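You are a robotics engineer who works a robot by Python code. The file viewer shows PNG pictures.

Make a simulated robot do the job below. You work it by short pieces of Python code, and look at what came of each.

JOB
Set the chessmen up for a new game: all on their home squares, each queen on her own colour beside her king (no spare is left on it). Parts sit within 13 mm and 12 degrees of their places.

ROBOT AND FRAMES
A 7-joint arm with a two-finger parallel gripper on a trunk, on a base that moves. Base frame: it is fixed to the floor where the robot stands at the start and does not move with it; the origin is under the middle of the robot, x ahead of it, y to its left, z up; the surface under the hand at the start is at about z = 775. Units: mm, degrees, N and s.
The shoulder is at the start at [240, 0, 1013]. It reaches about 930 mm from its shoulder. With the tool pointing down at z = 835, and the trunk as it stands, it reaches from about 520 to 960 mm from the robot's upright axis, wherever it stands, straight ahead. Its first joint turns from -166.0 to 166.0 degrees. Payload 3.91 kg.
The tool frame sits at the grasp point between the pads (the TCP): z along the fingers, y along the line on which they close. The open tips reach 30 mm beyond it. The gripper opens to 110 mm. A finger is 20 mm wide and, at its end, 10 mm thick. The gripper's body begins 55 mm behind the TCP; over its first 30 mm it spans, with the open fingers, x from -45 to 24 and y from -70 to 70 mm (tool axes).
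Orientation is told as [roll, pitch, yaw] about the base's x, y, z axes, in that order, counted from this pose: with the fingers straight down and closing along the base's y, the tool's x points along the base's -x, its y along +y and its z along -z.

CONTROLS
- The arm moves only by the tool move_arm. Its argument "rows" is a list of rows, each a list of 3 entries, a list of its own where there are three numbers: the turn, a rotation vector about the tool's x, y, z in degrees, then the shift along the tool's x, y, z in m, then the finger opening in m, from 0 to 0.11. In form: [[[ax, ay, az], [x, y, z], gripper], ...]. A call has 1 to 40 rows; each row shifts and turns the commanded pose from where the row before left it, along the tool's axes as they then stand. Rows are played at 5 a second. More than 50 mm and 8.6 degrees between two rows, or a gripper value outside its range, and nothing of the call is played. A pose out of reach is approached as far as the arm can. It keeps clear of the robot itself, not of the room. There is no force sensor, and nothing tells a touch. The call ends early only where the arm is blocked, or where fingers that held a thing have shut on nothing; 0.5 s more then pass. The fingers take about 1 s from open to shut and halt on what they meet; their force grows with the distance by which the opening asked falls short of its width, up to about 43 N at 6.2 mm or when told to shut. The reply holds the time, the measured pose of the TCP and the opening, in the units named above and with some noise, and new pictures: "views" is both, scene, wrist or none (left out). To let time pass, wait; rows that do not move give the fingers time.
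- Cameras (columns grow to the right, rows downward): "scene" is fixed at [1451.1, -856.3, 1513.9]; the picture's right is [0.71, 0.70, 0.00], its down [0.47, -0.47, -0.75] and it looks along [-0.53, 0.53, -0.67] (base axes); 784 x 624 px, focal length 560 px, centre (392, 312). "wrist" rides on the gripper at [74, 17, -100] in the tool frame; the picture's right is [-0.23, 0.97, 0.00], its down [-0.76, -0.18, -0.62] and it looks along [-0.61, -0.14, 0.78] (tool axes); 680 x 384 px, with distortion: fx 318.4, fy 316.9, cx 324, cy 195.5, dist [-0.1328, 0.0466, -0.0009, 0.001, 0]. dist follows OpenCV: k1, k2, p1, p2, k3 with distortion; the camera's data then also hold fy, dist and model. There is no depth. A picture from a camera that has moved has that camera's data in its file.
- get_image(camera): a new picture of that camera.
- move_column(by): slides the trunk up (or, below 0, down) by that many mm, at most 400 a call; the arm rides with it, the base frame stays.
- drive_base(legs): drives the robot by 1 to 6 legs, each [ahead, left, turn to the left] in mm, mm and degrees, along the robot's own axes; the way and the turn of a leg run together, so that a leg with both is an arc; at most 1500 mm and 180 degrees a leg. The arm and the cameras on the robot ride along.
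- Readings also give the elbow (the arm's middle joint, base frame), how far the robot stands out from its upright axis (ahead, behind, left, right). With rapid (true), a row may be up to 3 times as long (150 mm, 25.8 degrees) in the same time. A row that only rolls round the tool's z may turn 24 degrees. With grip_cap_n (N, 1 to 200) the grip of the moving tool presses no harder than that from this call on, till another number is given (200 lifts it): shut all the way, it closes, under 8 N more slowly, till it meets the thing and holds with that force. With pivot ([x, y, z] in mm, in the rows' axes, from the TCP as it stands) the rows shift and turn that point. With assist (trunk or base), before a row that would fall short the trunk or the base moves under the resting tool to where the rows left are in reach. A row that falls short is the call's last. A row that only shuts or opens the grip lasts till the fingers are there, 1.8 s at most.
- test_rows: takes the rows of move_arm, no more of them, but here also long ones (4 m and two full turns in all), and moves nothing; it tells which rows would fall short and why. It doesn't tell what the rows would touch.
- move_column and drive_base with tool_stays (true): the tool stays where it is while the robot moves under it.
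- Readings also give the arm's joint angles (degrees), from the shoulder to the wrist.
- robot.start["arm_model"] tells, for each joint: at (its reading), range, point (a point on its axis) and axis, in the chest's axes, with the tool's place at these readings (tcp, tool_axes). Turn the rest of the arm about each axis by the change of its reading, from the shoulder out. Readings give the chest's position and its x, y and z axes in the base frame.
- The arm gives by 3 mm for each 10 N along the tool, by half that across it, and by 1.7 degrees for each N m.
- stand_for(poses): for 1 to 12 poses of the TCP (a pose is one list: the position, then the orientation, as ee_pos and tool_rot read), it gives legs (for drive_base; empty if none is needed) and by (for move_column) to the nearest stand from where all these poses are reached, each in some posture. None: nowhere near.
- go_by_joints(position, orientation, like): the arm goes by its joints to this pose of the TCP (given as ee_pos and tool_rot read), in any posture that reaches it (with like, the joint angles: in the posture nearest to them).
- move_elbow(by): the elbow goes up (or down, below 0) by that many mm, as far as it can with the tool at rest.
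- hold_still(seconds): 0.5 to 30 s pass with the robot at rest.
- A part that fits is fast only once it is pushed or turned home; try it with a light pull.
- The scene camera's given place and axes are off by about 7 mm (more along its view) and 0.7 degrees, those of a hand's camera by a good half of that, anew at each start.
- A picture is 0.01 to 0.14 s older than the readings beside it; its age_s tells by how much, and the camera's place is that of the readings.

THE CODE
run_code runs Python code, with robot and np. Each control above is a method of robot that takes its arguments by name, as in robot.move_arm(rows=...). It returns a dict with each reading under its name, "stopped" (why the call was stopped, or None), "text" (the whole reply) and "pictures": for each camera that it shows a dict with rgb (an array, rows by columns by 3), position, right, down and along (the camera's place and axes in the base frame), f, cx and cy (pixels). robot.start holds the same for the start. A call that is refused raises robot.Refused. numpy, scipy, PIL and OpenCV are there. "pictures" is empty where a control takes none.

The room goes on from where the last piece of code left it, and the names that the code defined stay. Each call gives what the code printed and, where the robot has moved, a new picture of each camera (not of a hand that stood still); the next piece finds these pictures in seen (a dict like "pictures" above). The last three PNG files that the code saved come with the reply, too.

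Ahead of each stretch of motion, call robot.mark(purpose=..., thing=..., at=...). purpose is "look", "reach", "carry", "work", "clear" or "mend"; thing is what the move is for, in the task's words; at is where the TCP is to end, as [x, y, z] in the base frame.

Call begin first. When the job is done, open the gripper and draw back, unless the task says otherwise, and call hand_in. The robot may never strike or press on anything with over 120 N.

Request:
begin()

```text
The code runs in /workdir/runs/start0.
time: 0.0
ee_pos: [555.7, -33.1, 1127.9]
tool_rot: [0.0, 0.0, 0.2]
finger_gap: 109.9
joint angles: [-57.3, 110.4, 48.4, 114.2, 50.7, 115.2, 106.2]
elbow: [441.0, 261.4, 1159.5]
trunk travel left (down, up): [-528.0, 155.0]
robot x, y, heading: [2.3, 2.8, -0.1]
stands out: [600.0, 340.0, 340.0, 340.0]
chest position: [140.0, 0.9, 1012.2]
chest axes: [[1.0, 0.0, 0.0], [0.0, 1.0, 0.0], [0.0, 0.0, 1.0]]
at 0 s; pictures: scene, wrist
```

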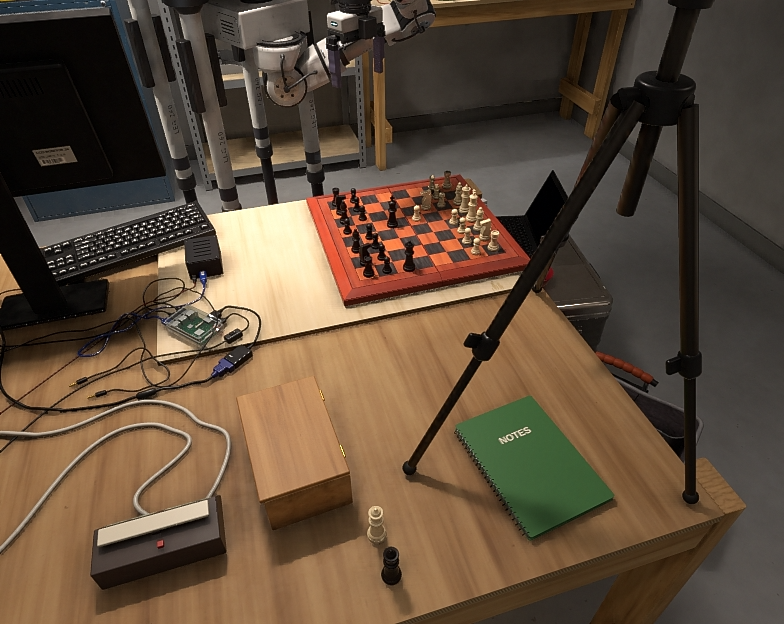

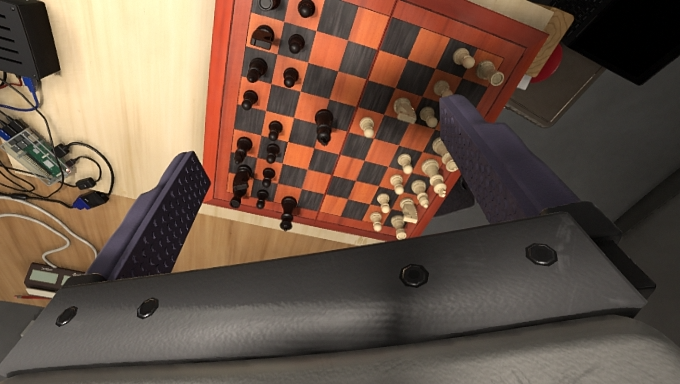

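```python
from PIL import Image
import cv2
print(robot.start.keys())
print(robot.start['text'])
print(robot.start['arm_model'])
P=robot.start['pictures']
for k,v in P.items():
    print(k,{a:b for a,b in v.items() if a!='rgb'})
def crop(rgb,box,s,name):
    im=Image.fromarray(rgb).crop(box); im=im.resize((int(im.width*s),int(im.height*s)),Image.BICUBIC); im.save(name)
crop(P['scene']['rgb'],(295,155,545,315),6,'s.png')
crop(P['wrist']['rgb'],(190,0,570,260),4,'w.png')
```

```text
dict_keys(['stopped', 'text', 'time', 'ee_pos', 'tool_rot', 'finger_gap', 'joint angles', 'elbow', 'trunk travel left (down, up)', 'robot x, y, heading', 'stands out', 'chest position', 'chest axes', 'pictures', 'arm_model'])
time: 0.0
ee_pos: [555.7, -33.1, 1127.9]
tool_rot: [0.0, 0.0, 0.2]
finger_gap: 109.9
joint angles: [-57.3, 110.4, 48.4, 114.2, 50.7, 115.2, 106.2]
elbow: [441.0, 261.4, 1159.5]
trunk travel left (down, up): [-528.0, 155.0]
robot x, y, heading: [2.3, 2.8, -0.1]
stands out: [600.0, 340.0, 340.0, 340.0]
chest position: [140.0, 0.9, 1012.2]
chest axes: [[1.0, 0.0, 0.0], [0.0, 1.0, 0.0], [0.0, 0.0, 1.0]]
{'at': [-57.31, 110.44, 48.37, 114.15, 50.73, 115.16, 106.23], 'range': [[-164.0, 164.0], [-66.0, 124.0], [-147.0, 147.0], [2.0, 147.0], [-164.0, 164.0], [-115.0, 115.0], [-172.0, 172.0]], 'point': [[100.0, 0.0, 100.0], [100.0, 0.0, 0.0], [154.7, 85.2, 37.7], [300.0, 262.8, 147.7], [352.7, 179.4, 216.9], [414.5, -33.4, 320.9], [414.5, -33.4, 250.9]], 'axis': [[0.0, 0.0, -1.0], [0.8416, -0.5401, 0.0], [0.5061, 0.7886, 0.3492], [0.7, -0.1391, -0.7005], [0.2526, -0.8692, 0.4251], [0.9602, 0.2793, 0.0005], [0.0004, 0.0003, -1.0]], 'slides': [False, False, False, False, False, False, False], 'tcp': [414.6, -33.4, 115.9], 'tool_axes': [[-1.0, 0.0002, -0.0004], [0.0002, 1.0, 0.0003],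 [0.0004, 0.0003, -1.0]]}
scene {'position': array([1451.1, -856.3, 1513.9]), 'right': array([0.7097, 0.7046, 0.    ]), 'down': array([ 0.4691, -0.4725, -0.7461]), 'along': array([-0.5256,  0.5295, -0.6659]), 'f': 560.3, 'cx': 392.0, 'cy': 312.0, 'age_s': 0.097}
wrist {'position': array([ 481.2,  -16.7, 1228.5]), 'right': array([2.267e-01, 9.740e-01, 8.000e-04]), 'down': array([ 0.7613, -0.1776,  0.6236]), 'along': array([ 0.6075, -0.1408, -0.7817]), 'f': 318.4, 'cx': 324.0, 'cy': 195.5, 'fy': 316.9, 'dist': array([-0.1328,  0.0466, -0.0009,  0.001 ,  0.    ]), 'model': 'radial', 'age_s': 0.039}
at 0 s; pictures: s.png, w.png
```

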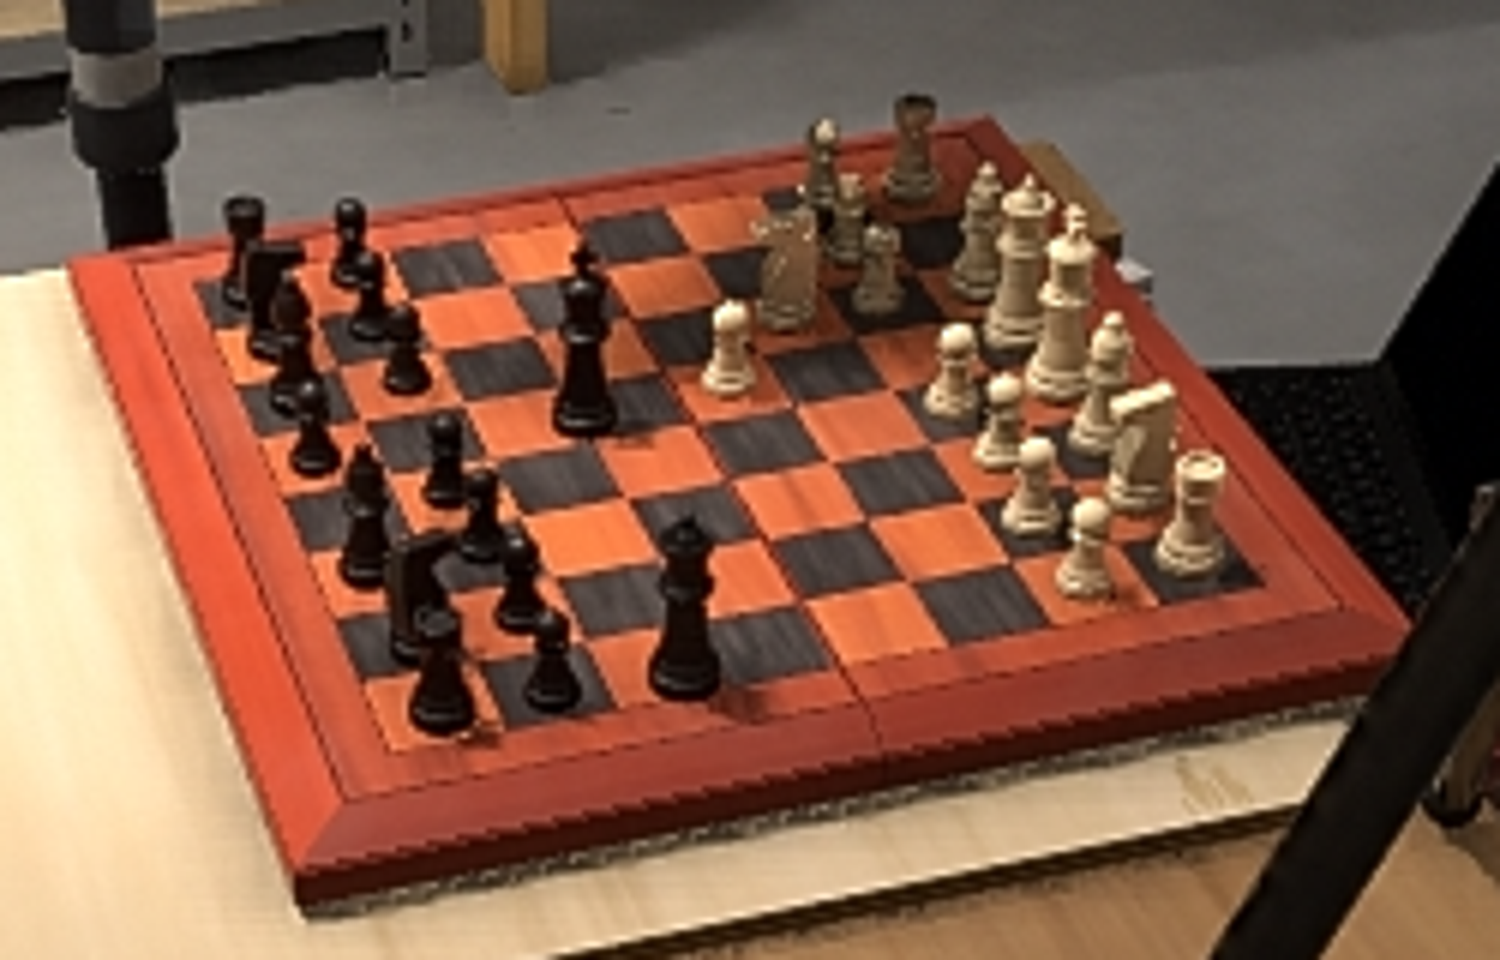

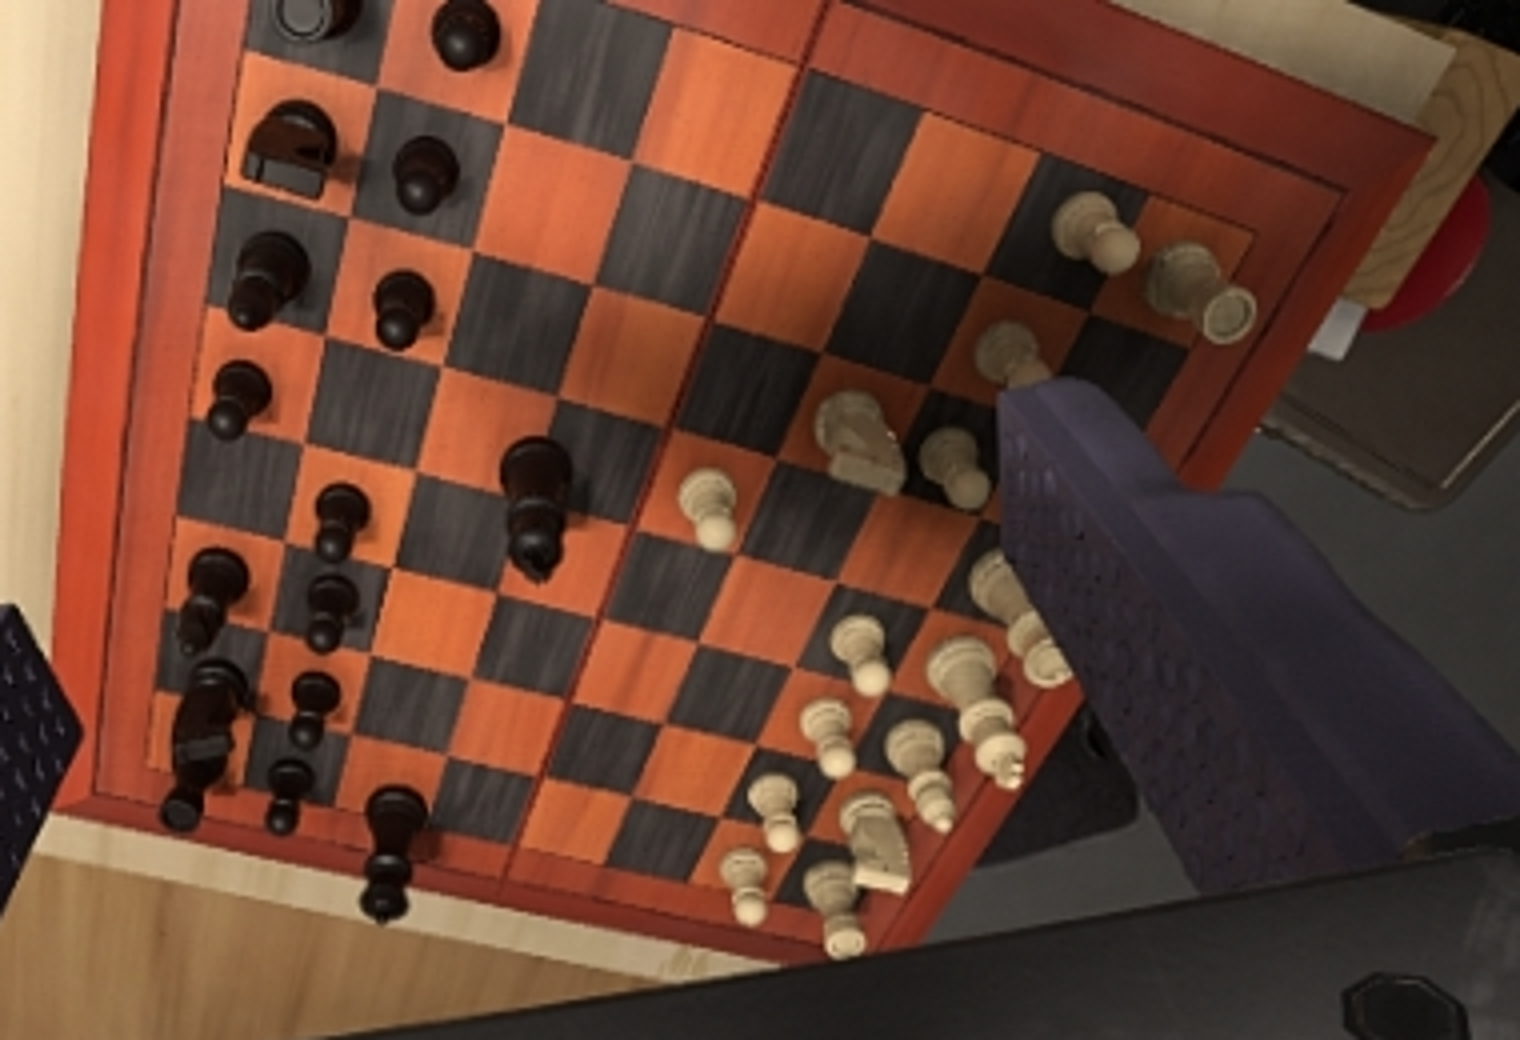

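```python
from scipy.optimize import least_squares
from scipy.spatial.transform import Rotation as Rot
def camR(c): 
    R=np.array([c['right'],c['down'],c['along']]); u,s,vt=np.linalg.svd(R); return u@vt
def K(c): return np.array([[c['f'],0,c['cx']],[0,c.get('fy',c['f']),c['cy']],[0,0,1.]])
def D(c): return np.array(c.get('dist',np.zeros(5)),float)
def proj(c,X):
    X=np.atleast_2d(np.array(X,float)); Y=(X-c['position'])@camR(c).T
    p,_=cv2.projectPoints(Y,np.zeros(3),np.zeros(3),K(c),D(c)); return p[:,0]
def ray(c,uv):
    uv=np.atleast_2d(np.array(uv,float))
    n=cv2.undistortPointsIter(uv[:,None],K(c),D(c),None,None,(3,50,1e-9))[:,0]
    d=np.c_[n,np.ones(len(n))]@camR(c); return d/np.linalg.norm(d,axis=1)[:,None]
def onz(c,uv,z):
    d=ray(c,uv); return c['position']+d*((z-c['position'][2])/d[:,2])[:,None]
def tri(obs):
    A=np.zeros((3,3));b=np.zeros(3)
    for c,uv in obs:
        d=ray(c,uv)[0];M=np.eye(3)-np.outer(d,d);A+=M;b+=M@c['position']
    X=np.linalg.solve(A,b); return X,[np.round(proj(c,X)[0]-uv,1) for c,uv in obs]
def avg(cam,n=8):
    L=[robot.get_image(camera=cam)['pictures'][cam] for i in range(n)]
    c=dict(L[-1]); c['rgb']=np.mean([l['rgb'].astype(float) for l in L],0).round().astype(np.uint8)
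    for k in ['position','right','down','along']: c[k]=np.mean([l[k] for l in L],0)
    return c
S0=avg('scene');W0=avg('wrist')
# grid (i: 0 at h edge .. 8 at a edge ; j: 0 at rank-8 edge .. 8 at rank-1 edge)
sp={(0,0):(193,283),(8,0):(388,752),(8,8):(1268,584),(8,4):(836,668),(0,4):(572,222),(4,4):(697,424)}
wp={(1,0):(245,52),(1,1):(378,88),(0,8):(1255,233),(0,4):(803,68),(8,0):(148,765),(8,4):(523,843),(4,4):(636,528),(4,1):(303,443),(6,6):(757,746)}
sp={k:(np.array(v)+.5)/6-.5+[295,155] for k,v in sp.items()}
wp={k:(np.array(v)+.5)/4-.5+[190,0] for k,v in wp.items()}
for k in sp:
    if k in wp: print(k,tri([(S0,sp[k]),(W0,wp[k])]))
crop(S0['rgb'],(400,160,520,270),10,'s.png')
crop(S0['rgb'],(320,175,440,285),10,'s2.png')
crop(S0['rgb'],(340,495,430,595),10,'s3.png')
```

```text
(8, 0) (array([ 767.64575683, -259.77446125,  795.10040175]), [array([ 1.3, -0.1]), array([-1.5, -0.6])])
(8, 4) (array([ 845.35415779, -112.583179  ,  795.65108788]), [array([ 2.4, -0.9]), array([-2.6, -1.4])])
(0, 4) (array([556.25786642,  45.3129203 , 793.42713148]), [array([ 2.1, -0.6]), array([-4. , -2.2])])
(4, 4) (array([702.47043623, -33.99304527, 795.52074152]), [array([ 1.8, -0.6]), array([-2.6, -1.4])])
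at 0 s; pictures: s.png, s2.png, s3.png
```

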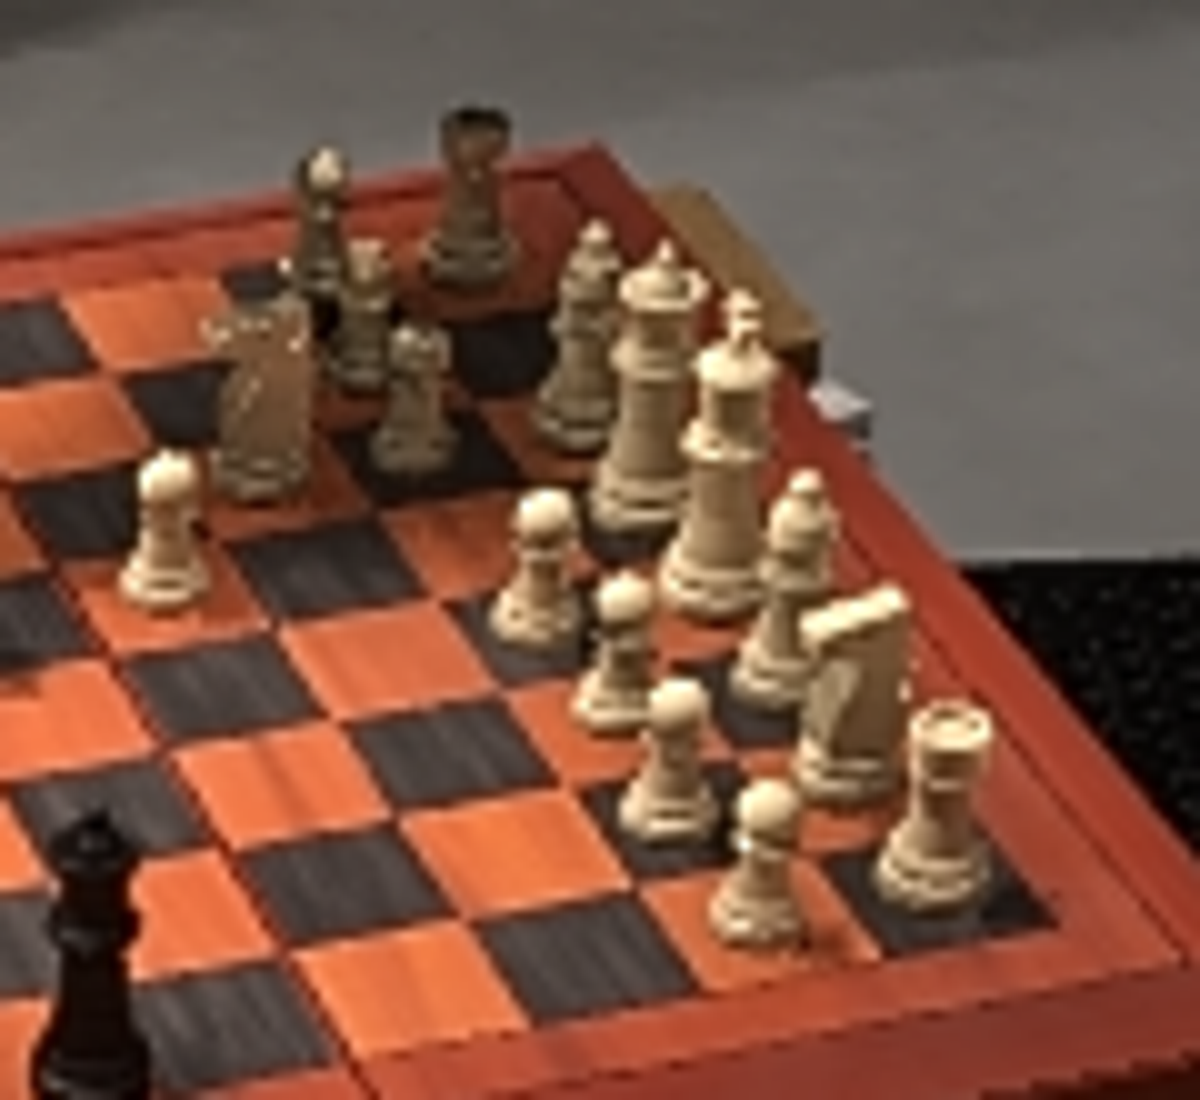

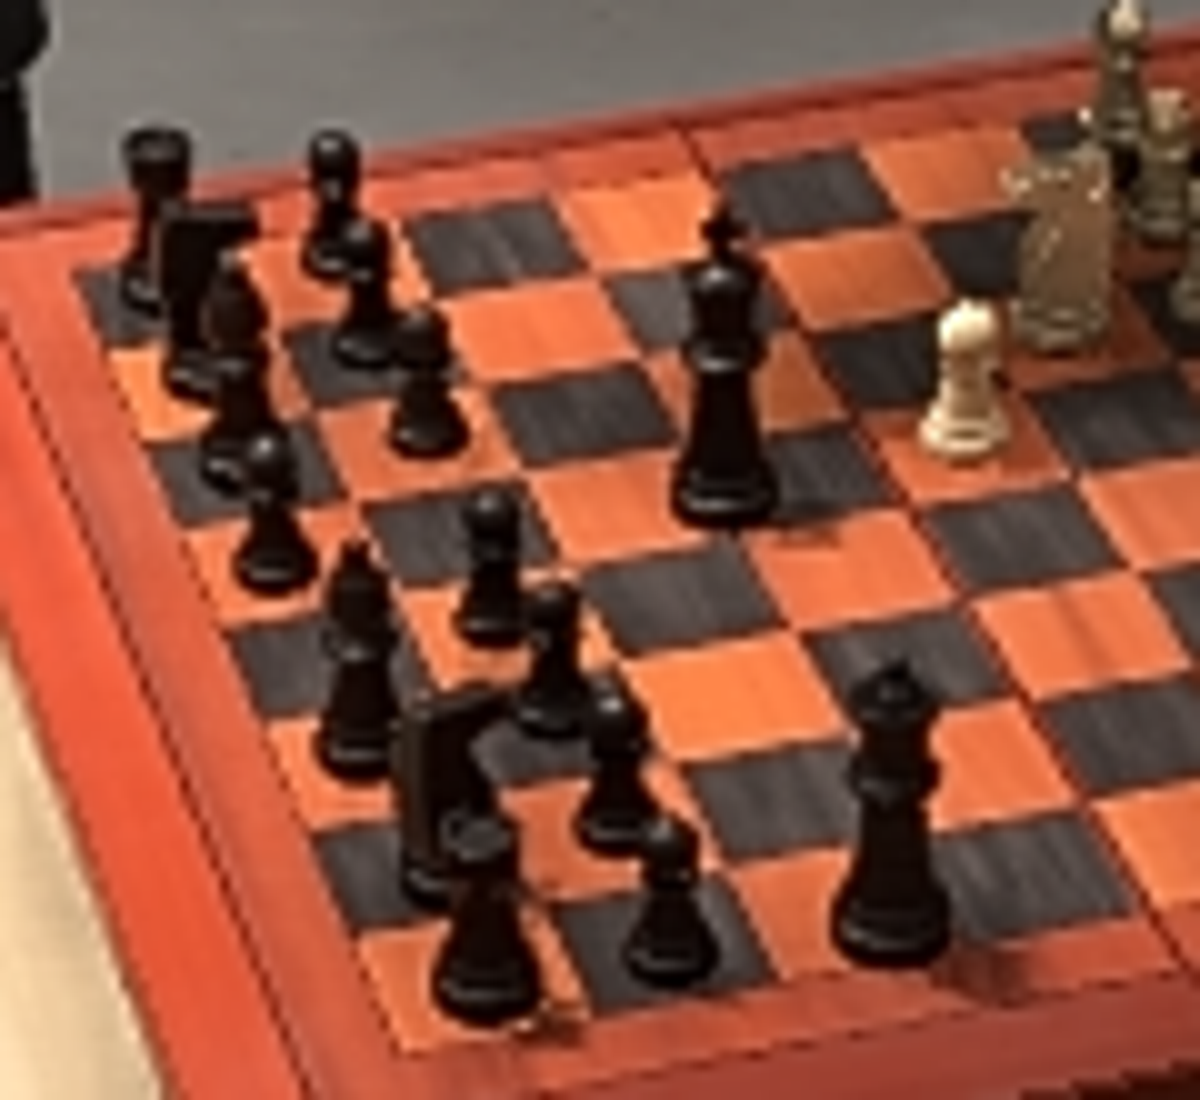

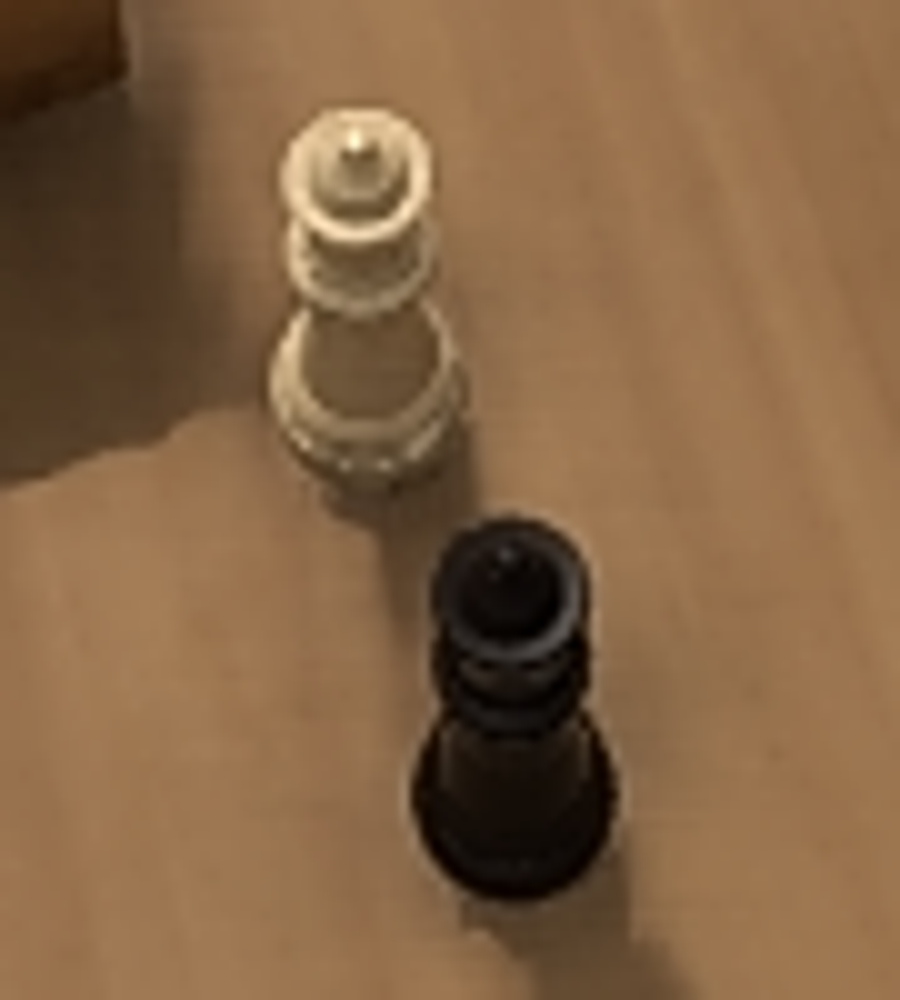

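```python
R0=np.diag([-1.,1,-1])
def toolR(rpy): return Rot.from_euler('xyz',rpy,degrees=True).as_matrix()@R0
def B(i,j,h=0,b=None):
    b=bd if b is None else b
    i=np.asarray(i,float);j=np.asarray(j,float)
    t=np.radians(b[3]);u=(i-4)*b[4];v=(j-4)*b[4]
    return np.stack([b[0]+u*np.cos(t)-v*np.sin(t),b[1]+u*np.sin(t)+v*np.cos(t),b[2]+h+0*u],-1)
def toB(X):
    X=np.atleast_2d(X);t=np.radians(bd[3]);d=X[:,:2]-bd[:2]
    return np.c_[(d[:,0]*np.cos(t)+d[:,1]*np.sin(t))/bd[4]+4,(-d[:,0]*np.sin(t)+d[:,1]*np.cos(t))/bd[4]+4,X[:,2]-bd[2]]
def corr(c,e):
    R=camR(c); R2=Rot.from_rotvec(np.radians(e[3:6])).as_matrix()@R
    d=dict(c); d['position']=c['position']+e[:3]@R; d['right'],d['down'],d['along']=R2; return d
views=[('s',S0,sp),('w',W0,wp)]
x0=np.r_[702,-34,795,-28.3,41.4,np.zeros(12)]
def solve():
    global x0,bd,es,ew,ev
    nw=len(views)
    def res(x):
        r=[]
        for n,(k,c,pts) in enumerate(views):
            cc=corr(c,x[5:11] if k=='s' else x[11:17]+x[17+6*n:23+6*n])
            ij=np.array(list(pts.keys()));uv=np.array(list(pts.values()))
            r.append(((proj(cc,B(ij[:,0],ij[:,1],0,x[:5]))-uv)/0.3).ravel())
        r.append(x[5:11]/[5,5,8,.5,.5,.5]); r.append(x[11:17]/[2.5,2.5,4,.3,.3,.3])
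        r.append(x[17:]/np.tile([.3,.3,.3,.06,.06,.06],nw))
        return np.concatenate(r)
    o=least_squares(res,np.r_[x0[:17],np.zeros(6*nw)],loss='soft_l1',f_scale=2); x0=o.x; bd=x0[:5];es=x0[5:11];ew=x0[11:17];ev=x0[17:].reshape(-1,6)
    sd=np.sqrt(np.diag(np.linalg.inv(o.jac.T@o.jac)))
    print('board',bd.round(2),'sd',sd[:5].round(2),'\nes',es.round(2),'ew',ew.round(2),'sd',sd[11:17].round(2),'rms',np.sqrt(np.mean(o.fun**2)).round(2))
solve()
def corners(c,tol=2.0,win=3,show=None):
    g=c['rgb'][:,:,0].astype(np.float32); g=np.sqrt(g+5)*15
    out={}
    H,Wd=g.shape
    for i in range(1,8):
        for j in range(1,8):
            if j==4: continue
            X=B(i,j)
            if (X-c['position'])@c['along']<0.55*np.linalg.norm(X-c['position']): continue
            p=proj(c,X)[0]
            if not(8<p[0]<Wd-8 and 8<p[1]<H-8): continue
            q=cv2.cornerSubPix(g,p.astype(np.float32).reshape(1,1,2).copy(),(win,win),(-1,-1),(3,50,1e-3))[0,0]
            if np.linalg.norm(q-p)>tol or np.linalg.norm(q-p)<1e-4: continue
            ok=True
            for a in(-1,1):
                for b in(-1,1):
                    light=(int(np.floor(i+a*.5))+int(np.floor(j+b*.5)))%2==1
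                    for da,db in((.12,.12),(.2,.1),(.1,.2)):
                        s=proj(c,B(i+a*da,j+b*db))[0]+q-p
                        if not(0<s[0]<Wd-1 and 0<s[1]<H-1): ok=False;continue
                        r,gg,bb=c['rgb'][int(round(s[1])),int(round(s[0]))].astype(float)
                        if light and not(r>1.55*gg and r>55): ok=False
                        if not light and not(r<1.6*gg and r<115 and r>14): ok=False
            if ok: out[(i,j)]=q.astype(float)
    return out
def overlay(c,pts,box,s,name,extra=[]):
    im=Image.fromarray(c['rgb']).crop(box); im=np.array(im.resize((int(im.width*s),int(im.height*s)),Image.BICUBIC))
    f=lambda p:tuple(np.round((np.array(p)-box[:2]+.5)*s-.5).astype(int).tolist())
    for k,v in pts.items():
        cv2.circle(im,f(v),4,(0,255,0),1); cv2.circle(im,f(proj(c,B(*k))[0]),1,(0,255,255),-1)
    for L in extra:
        p=proj(c,L)
        for a,b in zip(p[:-1],p[1:]): cv2.line(im,f(a),f(b),(0,255,255),1)
    Image.fromarray(im).save(name)
for it in range(2):
    sp=corners(corr(S0,es));wp=corners(corr(W0,ew),win=4)
    views=[('s',S0,sp),('w',W0,wp)];print(len(sp),len(wp));solve()
overlay(corr(S0,es),sp,(295,155,545,315),6,'s.png');overlay(corr(W0,ew),wp,(190,0,570,260),4,'w.png')
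```

```text
board [703.07 -33.2  802.44 -29.    41.08] sd [3.1  2.77 3.84 0.22 0.25] 
es [ 2.89 -0.09  0.49 -0.34 -0.03 -0.73] ew [-0.62 -0.25 -0.55  0.24  0.14  0.02] sd [2.45 2.47 3.59 0.19 0.19 0.21] rms 1.01
0 33
Traceback (most recent call last):
  File "code3", line 69, in <module>
    views=[('s',S0,sp),('w',W0,wp)];print(len(sp),len(wp));solve()
                                                           ~~~~~^^
  File "code3", line 29, in solve
    o=least_squares(res,np.r_[x0[:17],np.zeros(6*nw)],loss='soft_l1',f_scale=2); x0=o.x; bd=x0[:5];es=x0[5:11];ew=x0[11:17];ev=x0[17:].reshape(-1,6)
  File "code3", line 25, in res
    r.append(((proj(cc,B(ij[:,0],ij[:,1],0,x[:5]))-uv)/0.3).ravel())
                         ~~^^^^^
IndexError: too many indices for array: array is 1-dimensional, but 2 were indexed
at 0 s; pictures: none, as the robot has not moved
```

```python
def corners(c,tol=2.0,win=3,offs=((.12,.12),(.2,.1),(.1,.2))):
    g=c['rgb'][:,:,0].astype(np.float32); g=np.sqrt(g+5)*15
    out={}
    H,Wd=g.shape
    for i in range(1,8):
        for j in range(1,8):
            if j==4: continue
            X=B(i,j)
            if (X-c['position'])@c['along']<0.55*np.linalg.norm(X-c['position']): continue
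            p=proj(c,X)[0]
            if not(10<p[0]<Wd-10 and 10<p[1]<H-10): continue
            q=cv2.cornerSubPix(g,p.astype(np.float32).reshape(1,1,2).copy(),(win,win),(-1,-1),(3,50,1e-3))[0,0]
            if np.linalg.norm(q-p)>tol or np.linalg.norm(q-p)<1e-4: continue
            Ls=[];Ds=[];ok=True
            for a in(-1,1):
                for b in(-1,1):
                    light=(int(np.floor(i+a*.5))+int(np.floor(j+b*.5)))%2==1
                    for da,db in offs:
                        s=proj(c,B(i+a*da,j+b*db))[0]+q-p
                        if not(0<s[0]<Wd-1 and 0<s[1]<H-1): ok=False;continue
                        (Ls if light else Ds).append(c['rgb'][int(round(s[1])),int(round(s[0]))].astype(float))
            if not ok: continue
            Ls=np.array(Ls);Ds=np.array(Ds)
            if (Ls[:,0]>1.45*Ls[:,1]).all() and Ls[:,0].min()>1.25*Ds[:,0].max() and Ds[:,1].min()>0.4*Ds[:,1].max(): out[(i,j)]=q.astype(float)
    return out
for it in range(2):
    sp=corners(corr(S0,es),offs=((.3,.25),(.3,.3)));wp=corners(corr(W0,ew),win=4)
    views=[('s',S0,sp),('w',W0,wp)];print(len(sp),len(wp));solve()
overlay(corr(S0,es),sp,(295,155,545,315),6,'s.png');overlay(corr(W0,ew),wp,(190,0,570,260),4,'w.png')
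```

```text
11 33
board [702.24 -33.32 802.85 -29.02  41.  ] sd [2.99 2.72 3.97 0.24 0.26] 
es [ 1.6  -0.66 -0.59 -0.32 -0.08 -0.65] ew [-0.37 -0.22  0.08  0.16  0.1   0.11] sd [2.44 2.47 3.69 0.14 0.18 0.21] rms 0.41
11 33
board [702.24 -33.32 802.85 -29.02  41.  ] sd [2.99 2.72 3.97 0.24 0.26] 
es [ 1.6  -0.66 -0.59 -0.32 -0.08 -0.65] ew [-0.37 -0.22  0.08  0.16  0.1   0.11] sd [2.44 2.47 3.69 0.14 0.18 0.21] rms 0.41
at 0 s; pictures: s.png, w.png
```

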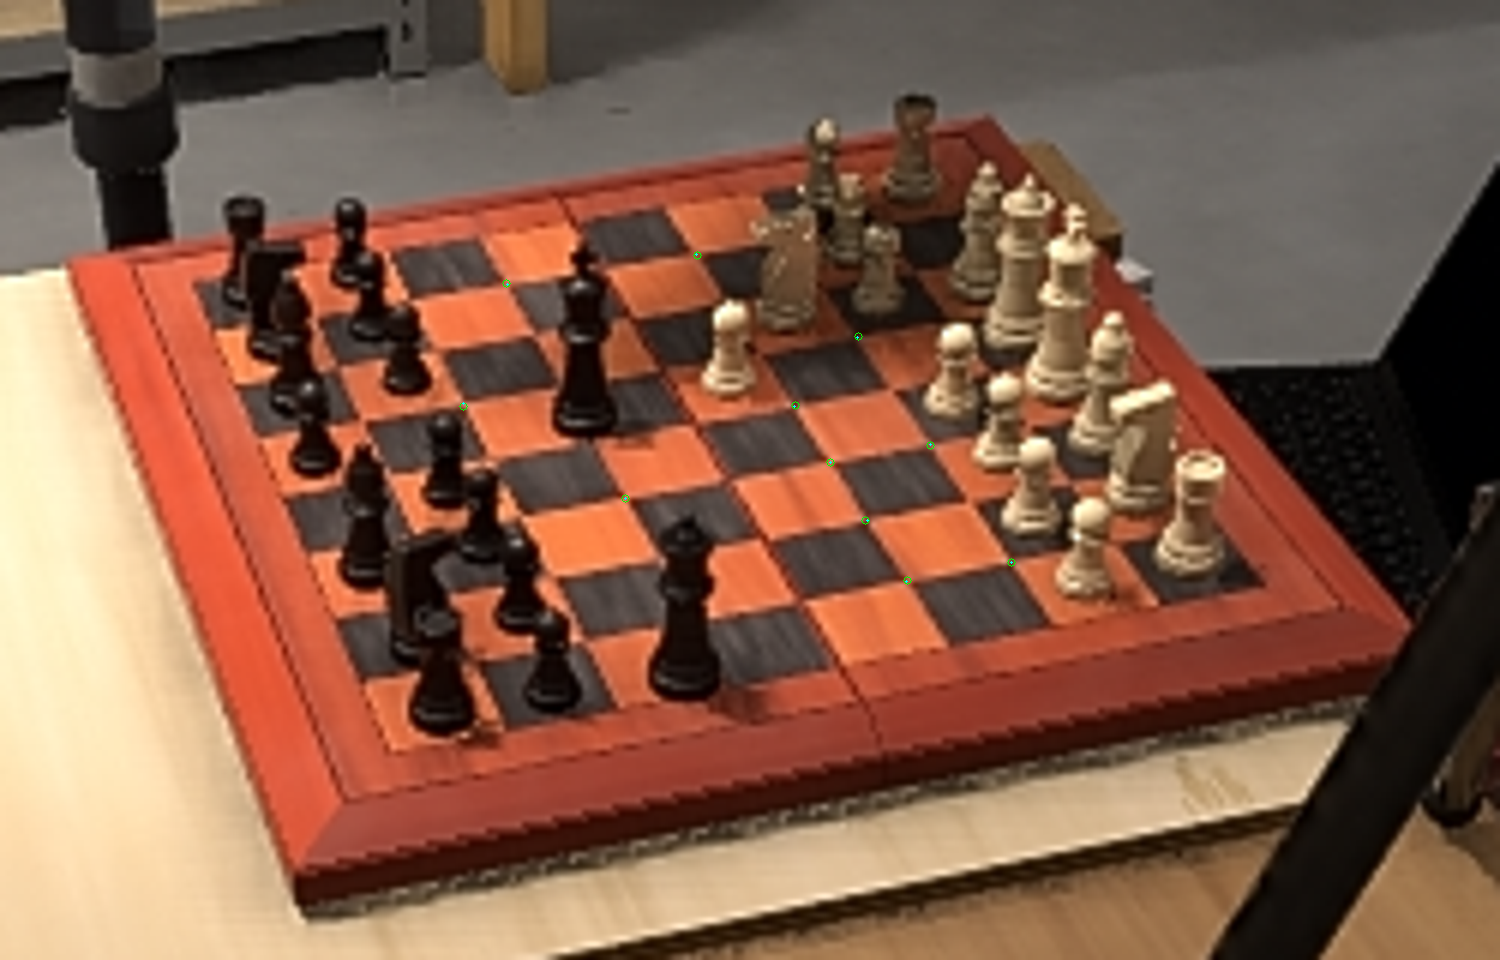

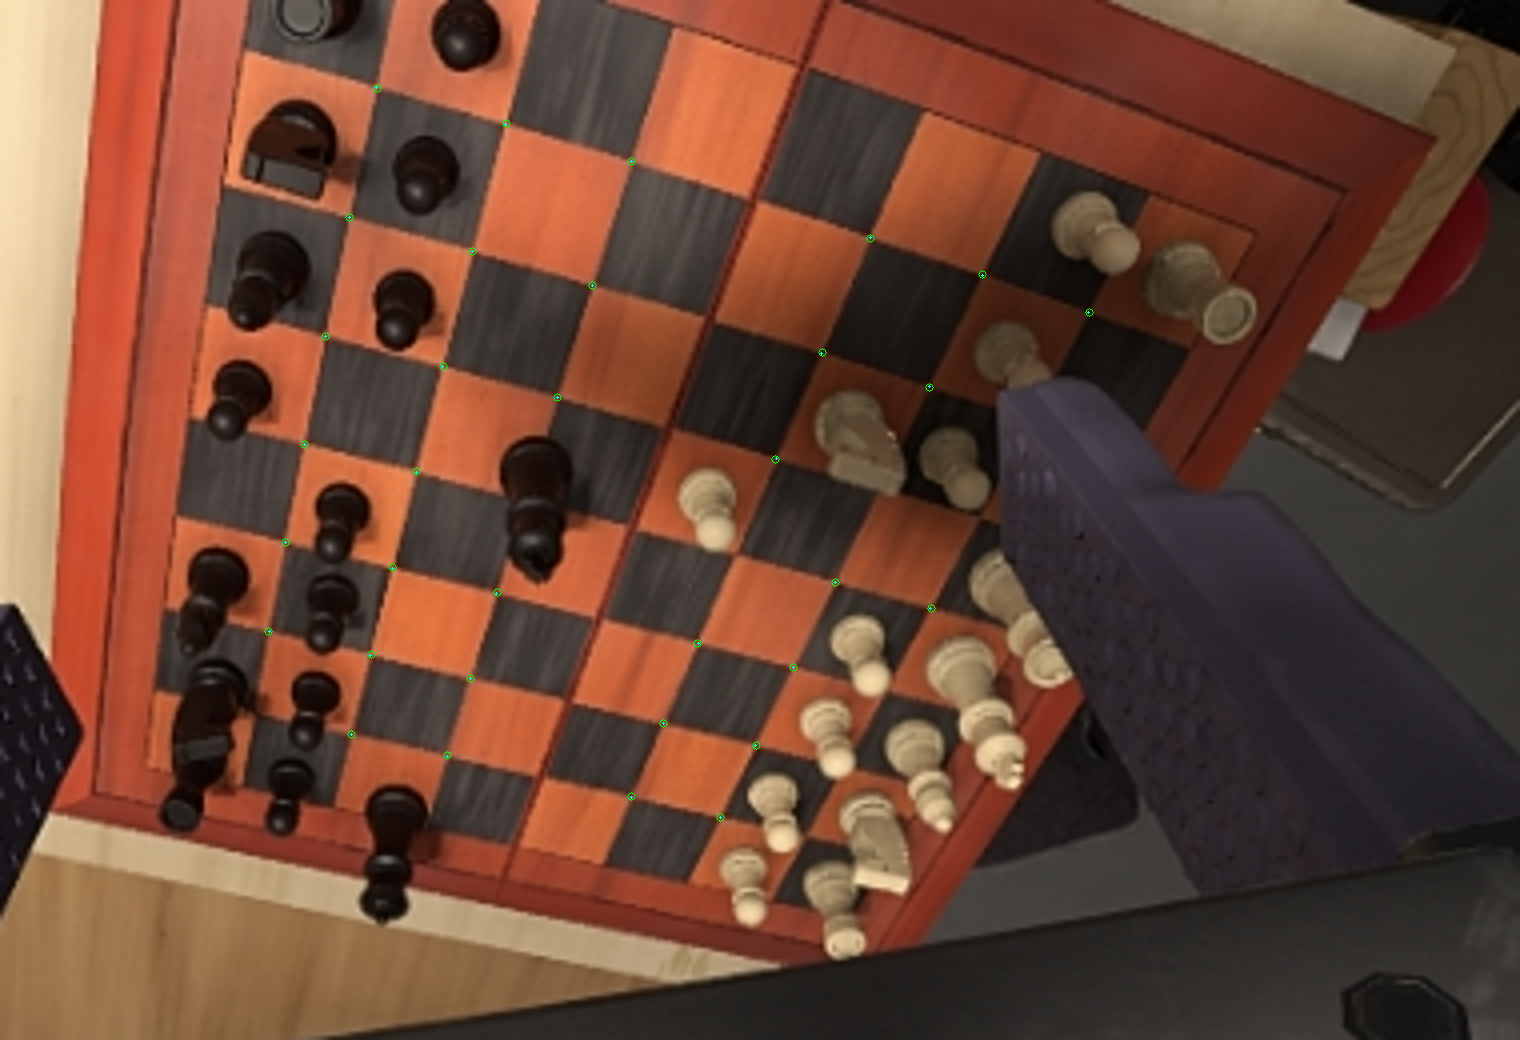

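```python
S=corr(S0,es);W=corr(W0,ew)
def uv(p,o,s): return (np.array(p,float)+.5)/s-.5+o
s1=lambda p:uv(p,[400,160],10); s2=lambda p:uv(p,[320,175],10); w1=lambda p:uv(p,[190,0],4)
for n,a,b in [('wp e4 head',s1((168,478)),w1((716,533))),('wp d2',s1((547,515)),w1((872,679))),('wp a2',s1((768,808)),w1((749,908))),('wp h2',s1((322,170)),w1((1116,250))),
 ('wK top',s1((741,290)),w1((1014,778))),('wB top',s1((807,480)),w1((944,824))),('wR a1',s1((951,722)),w1((846,943))),('wR h1',s1((475,118)),w1((1229,316))),
 ('bp e8',s2((270,457)),w1((226,419))),('bp f7',s2((424,333)),w1((396,328))),('bp d7',s2((491,511)),w1((334,543))),('bK',s2((723,203)),w1((536,572))),('bQ',s2((897,665)),w1((383,919))),('bB f8',s2((230,258)),w1((246,320))),('bB c8',s2((355,545)),w1((192,648))),
 ('wN b1 ear',s1((888,595)),w1((900,884))),('wN b1 nose',s1((808,625)),w1((857,877))),('wN f3 ear',s1((292,300)),w1((889,484))),('wN f3 nose',s1((208,327)),w1((833,463)))]:
    X,r=tri([(S,a),(W,b)]);print(n,X.round(1),toB(X).round(2),r)
print('tripod feet',onz(S,[(409,470),(690,499),(538,290)],770).round())
# triangulate tripod hub: above centroid of feet
F=onz(S,[(409,470),(690,499),(538,290)],770); cen=F.mean(0)
for z in range(900,1500,100): print(z,proj(S,[cen[0],cen[1],z]).round())
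print(cen)
crop(S0['rgb'],(300,0,450,110),8,'s.png')
crop(W0['rgb'],(0,0,680,384),2,'w.png')
```

```text
wp e4 head [694.1  -4.4 834.5] [[ 3.48  4.52 31.68]] [array([ 0.1, -0. ]), array([-0.1, -0.1])]
wp d2 [767.8  44.3 834.1] [[ 4.48  6.43 31.24]] [array([ 0.1, -0. ]), array([-0.1, -0.1])]
wp a2 [877.8 -15.5 833.7] [[ 7.53  6.46 30.88]] [array([-0.1,  0.1]), array([0.2, 0.1])]
wp h2 [622.9 130.7 835.6] [[ 0.37  6.56 32.75]] [array([ 0., -0.]), array([-0., -0.])]
wK top [786.8  84.2 882.7] [[ 4.41  7.51 79.87]] [array([-0.2,  0.1]), array([0.3, 0.2])]
wB top [824.9  63.7 858.4] [[ 5.47  7.52 55.56]] [array([ 0.1, -0. ]), array([-0.1, -0.1])]
wR a1 [896.4  22.8 845.9] [[ 7.48  7.49 43.05]] [array([-0.,  0.]), array([0., 0.])]
wR h1 [646.1 162.3 846.5] [[ 0.49  7.51 43.68]] [array([ 0.1, -0.1]), array([-0.3, -0.1])]
bp e8 [ 616.5 -153.8  833.8] [[ 3.6   0.42 30.95]] [array([-0.2,  0. ]), array([0.3, 0.1])]
bp f7 [601.1 -91.1 832.3] [[ 2.53  1.57 29.48]] [array([-0.1,  0. ]), array([0.1, 0.1])]
bp d7 [ 668.6 -134.   833.4] [[ 4.47  1.45 30.54]] [array([ 0., -0.]), array([-0., -0.])]
bK [670.2 -61.7 881.4] [[ 3.65  3.01 78.5 ]] [array([-0.2,  0. ]), array([0.3, 0.1])]
bQ [ 813.1 -157.4  871.5] [[ 7.83  2.67 68.66]] [array([-0.,  0.]), array([0., 0.])]
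bB f8 [ 579.4 -128.8  859.4] [[ 2.51  0.51 56.54]] [array([ 0.3, -0. ]), array([-0.5, -0.2])]
bB c8 [ 684.6 -188.5  857.2] [[ 5.46  0.48 54.38]] [array([ 0., -0.]), array([-0., -0.])]
wN b1 ear [860.7  46.7 851.4] [[ 6.43  7.58 48.52]] [array([-0.1,  0.1]), array([0.1, 0.1])]
wN b1 nose [853.6  29.  849.3] [[ 6.49  7.12 46.48]] [array([ 0.3, -0.2]), array([-0.4, -0.3])]
wN f3 ear [679.8  53.2 851.7] [[ 2.5   5.58 48.87]] [array([-0.2,  0.1]), array([0.4, 0.2])]
wN f3 nose [669.8  35.8 848.1] [[ 2.49  5.09 45.28]] [array([ 0.1, -0. ]), array([-0.1, -0.1])]
tripod feet [[1131. -497.  770.]
 [1457. -249.  770.]
 [1031.    7.  770.]]
900 [[557. 350.]]
1000 [[570. 300.]]
1100 [[586. 241.]]
1200 [[605. 171.]]
1300 [[628.  84.]]
1400 [[656. -23.]]
[1206.47222864 -246.60781559  770.        ]
at 0 s; pictures: s.png, w.png
```

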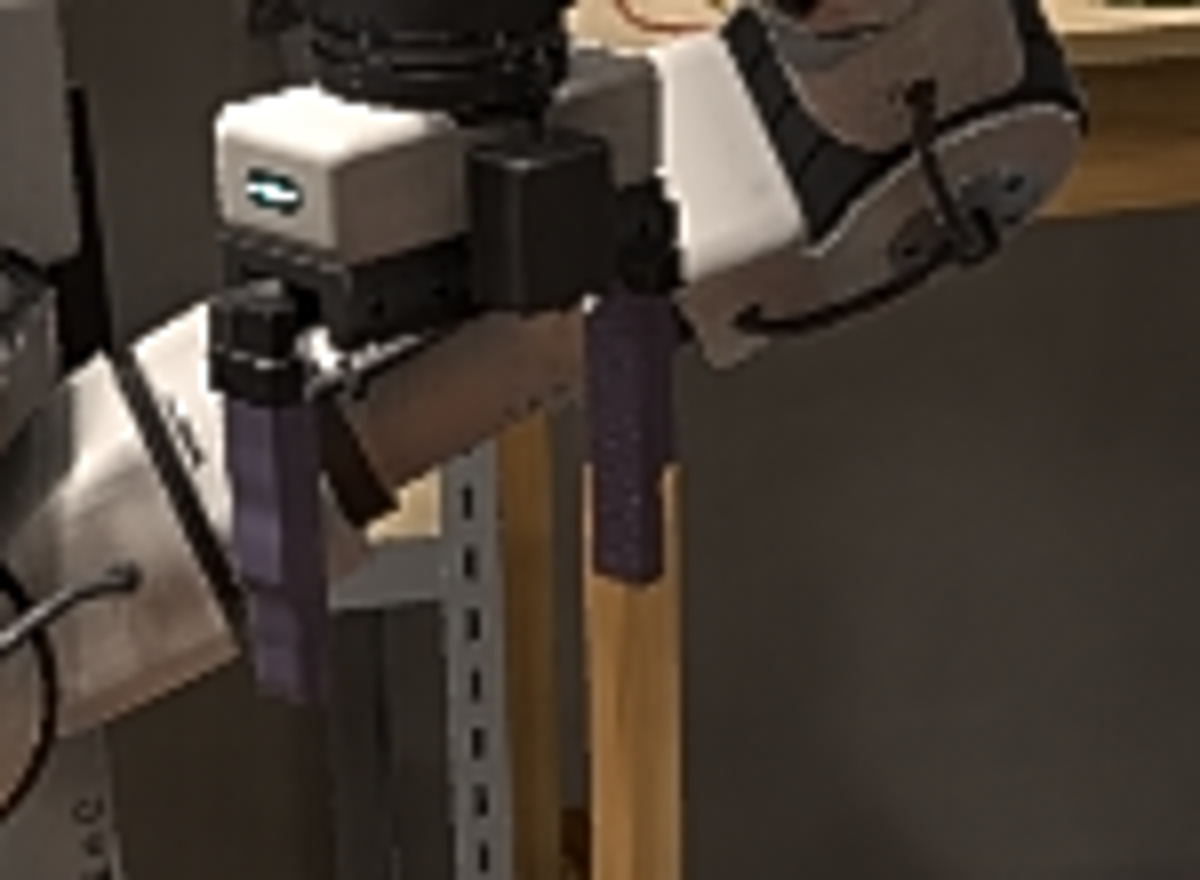

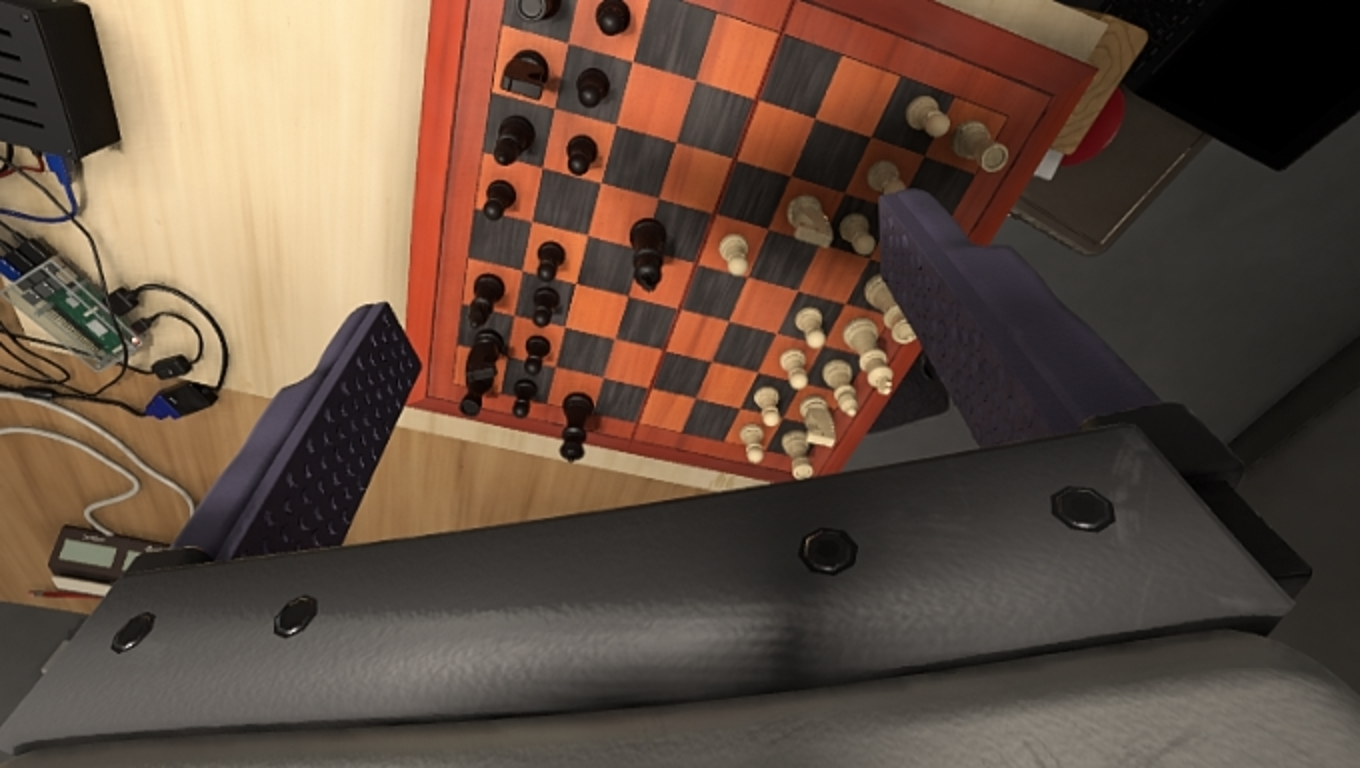

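```python
st=robot.get_image(camera='wrist'); print(st.keys()); print(st['text'])
Rt=toolR(robot.start['tool_rot']);pt=np.array(robot.start['ee_pos'])
def intool(c,p,R):
    d=dict(c);d['position']=R.T@(c['position']-p)
    for k in['right','down','along']: d[k]=R.T@c[k]
    return d
Wt=intool(corr(P['wrist'],ew),pt,Rt);print(intool(P['wrist'],pt,Rt)['position'],camR(intool(P['wrist'],pt,Rt)))
def ony(c,p,y):
    d=ray(c,p);return c['position']+d*((y-c['position'][1])/d[:,1])[:,None]
print(ony(Wt,uv([(386,303),(420,368),(235,555),(342,543)],[0,0],2),-55).round(1))
print(ony(Wt,uv([(880,197),(880,270),(978,445)],[0,0],2),55).round(1))
St=intool(S,pt,Rt)
print(ony(St,uv([(595,572),(632,586),(325,700)],[300,0],8),55).round(1))
print(ony(St,uv([(328,695)],[300,0],8),-55).round(1))
# side-view rectification of men
def rect(c,X,w=22,h0=-12,h1=95,s=8):
    d=X-c['position'];d[2]=0;d/=np.linalg.norm(d);r=np.array([d[1],-d[0],0])
    u,v=np.meshgrid(np.arange(-w,w,1/s),np.arange(h1,h0,-1/s))
    Q=np.array([X[0],X[1],bd[2]])+u.reshape(-1,1)*r+v.reshape(-1,1)*[0,0,1]
    p=proj(c,Q).reshape(u.shape+(2,)).astype(np.float32)
    im=cv2.remap(c['rgb'],p[...,0],p[...,1],cv2.INTER_CUBIC); im=(255*(im/255.)**.7).astype(np.uint8)
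    for h in range(0,int(h1),10):
        y=int((h1-h)*s);cv2.line(im,(0,y),(30,y),(0,255,255),1);cv2.putText(im,str(h),(0,y-2),0,.5,(0,255,255))
        for x in(-10,0,10): cv2.circle(im,(int((w+x)*s),y),2,(0,255,0),-1)
    return im
Image.fromarray(np.hstack([rect(S,B(*q)) for q in[(3.48,4.52),(4.41,7.51),(3.5,7.5),(7.83,2.67),(3.65,3.01),(6.45,7.5)]])).save('s.png')
crop((255*(W0['rgb']/255.)**.7).astype(np.uint8),(420,80,620,240),6,'w.png')
```

```text
dict_keys(['stopped', 'text', 'taken', 'pictures'])
taken
[  74.44229944   16.65995362 -100.6       ] [[-2.30064719e-01  9.73175042e-01 -7.50479522e-04]
 [-7.60656508e-01 -1.80304905e-01 -6.23611913e-01]
 [-6.07018865e-01 -1.42900242e-01  7.81733726e-01]]
[[ 20.6 -55.   16.2]
 [  3.  -55.   15.5]
 [ 20.5 -55.  -50.6]
 [  2.7 -55.  -34.7]]
[[ 10.6  55.   37.2]
 [ -9.4  55.   38.8]
 [-11.   55.  -22.5]]
[[ 18.8  55.   28.4]
 [  4.5  55.   28.9]
 [135.5  55.   91.1]]
[[  5.5 -55.   29.7]]
at 0 s; pictures: w.png
```

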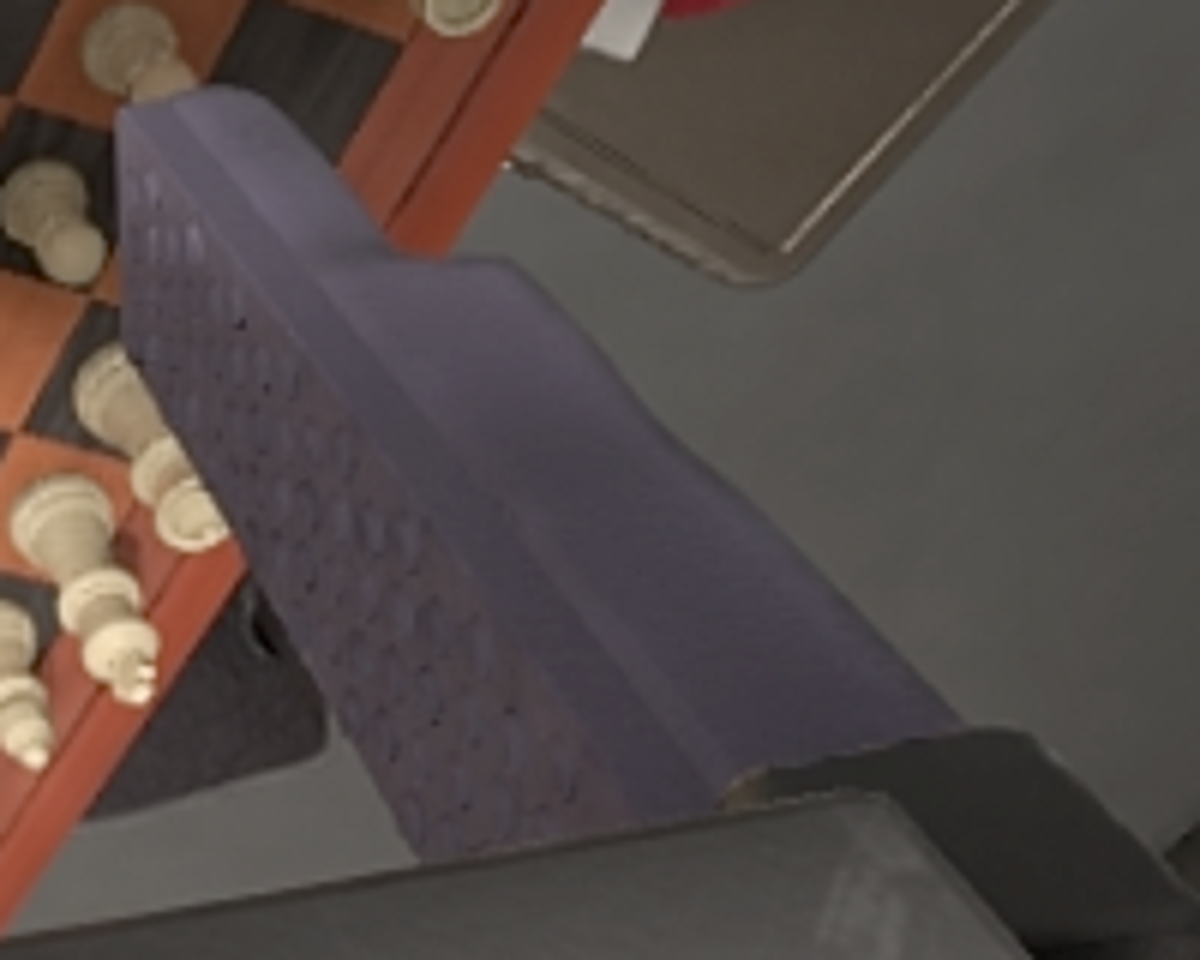

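```python
Image.fromarray(np.hstack([rect(S,B(*q),w=18,s=7) for q in[(3.48,4.52),(4.41,7.51),(3.5,7.5),(7.83,2.67),(3.65,3.01),(6.45,7.5)]])).save('s.png')
g=(255*(W0['rgb']/255.)**.6).astype(np.uint8)
crop(g,(90,140,230,290),7,'w.png')
```

```text
at 0 s; pictures: s.png, w.png
```

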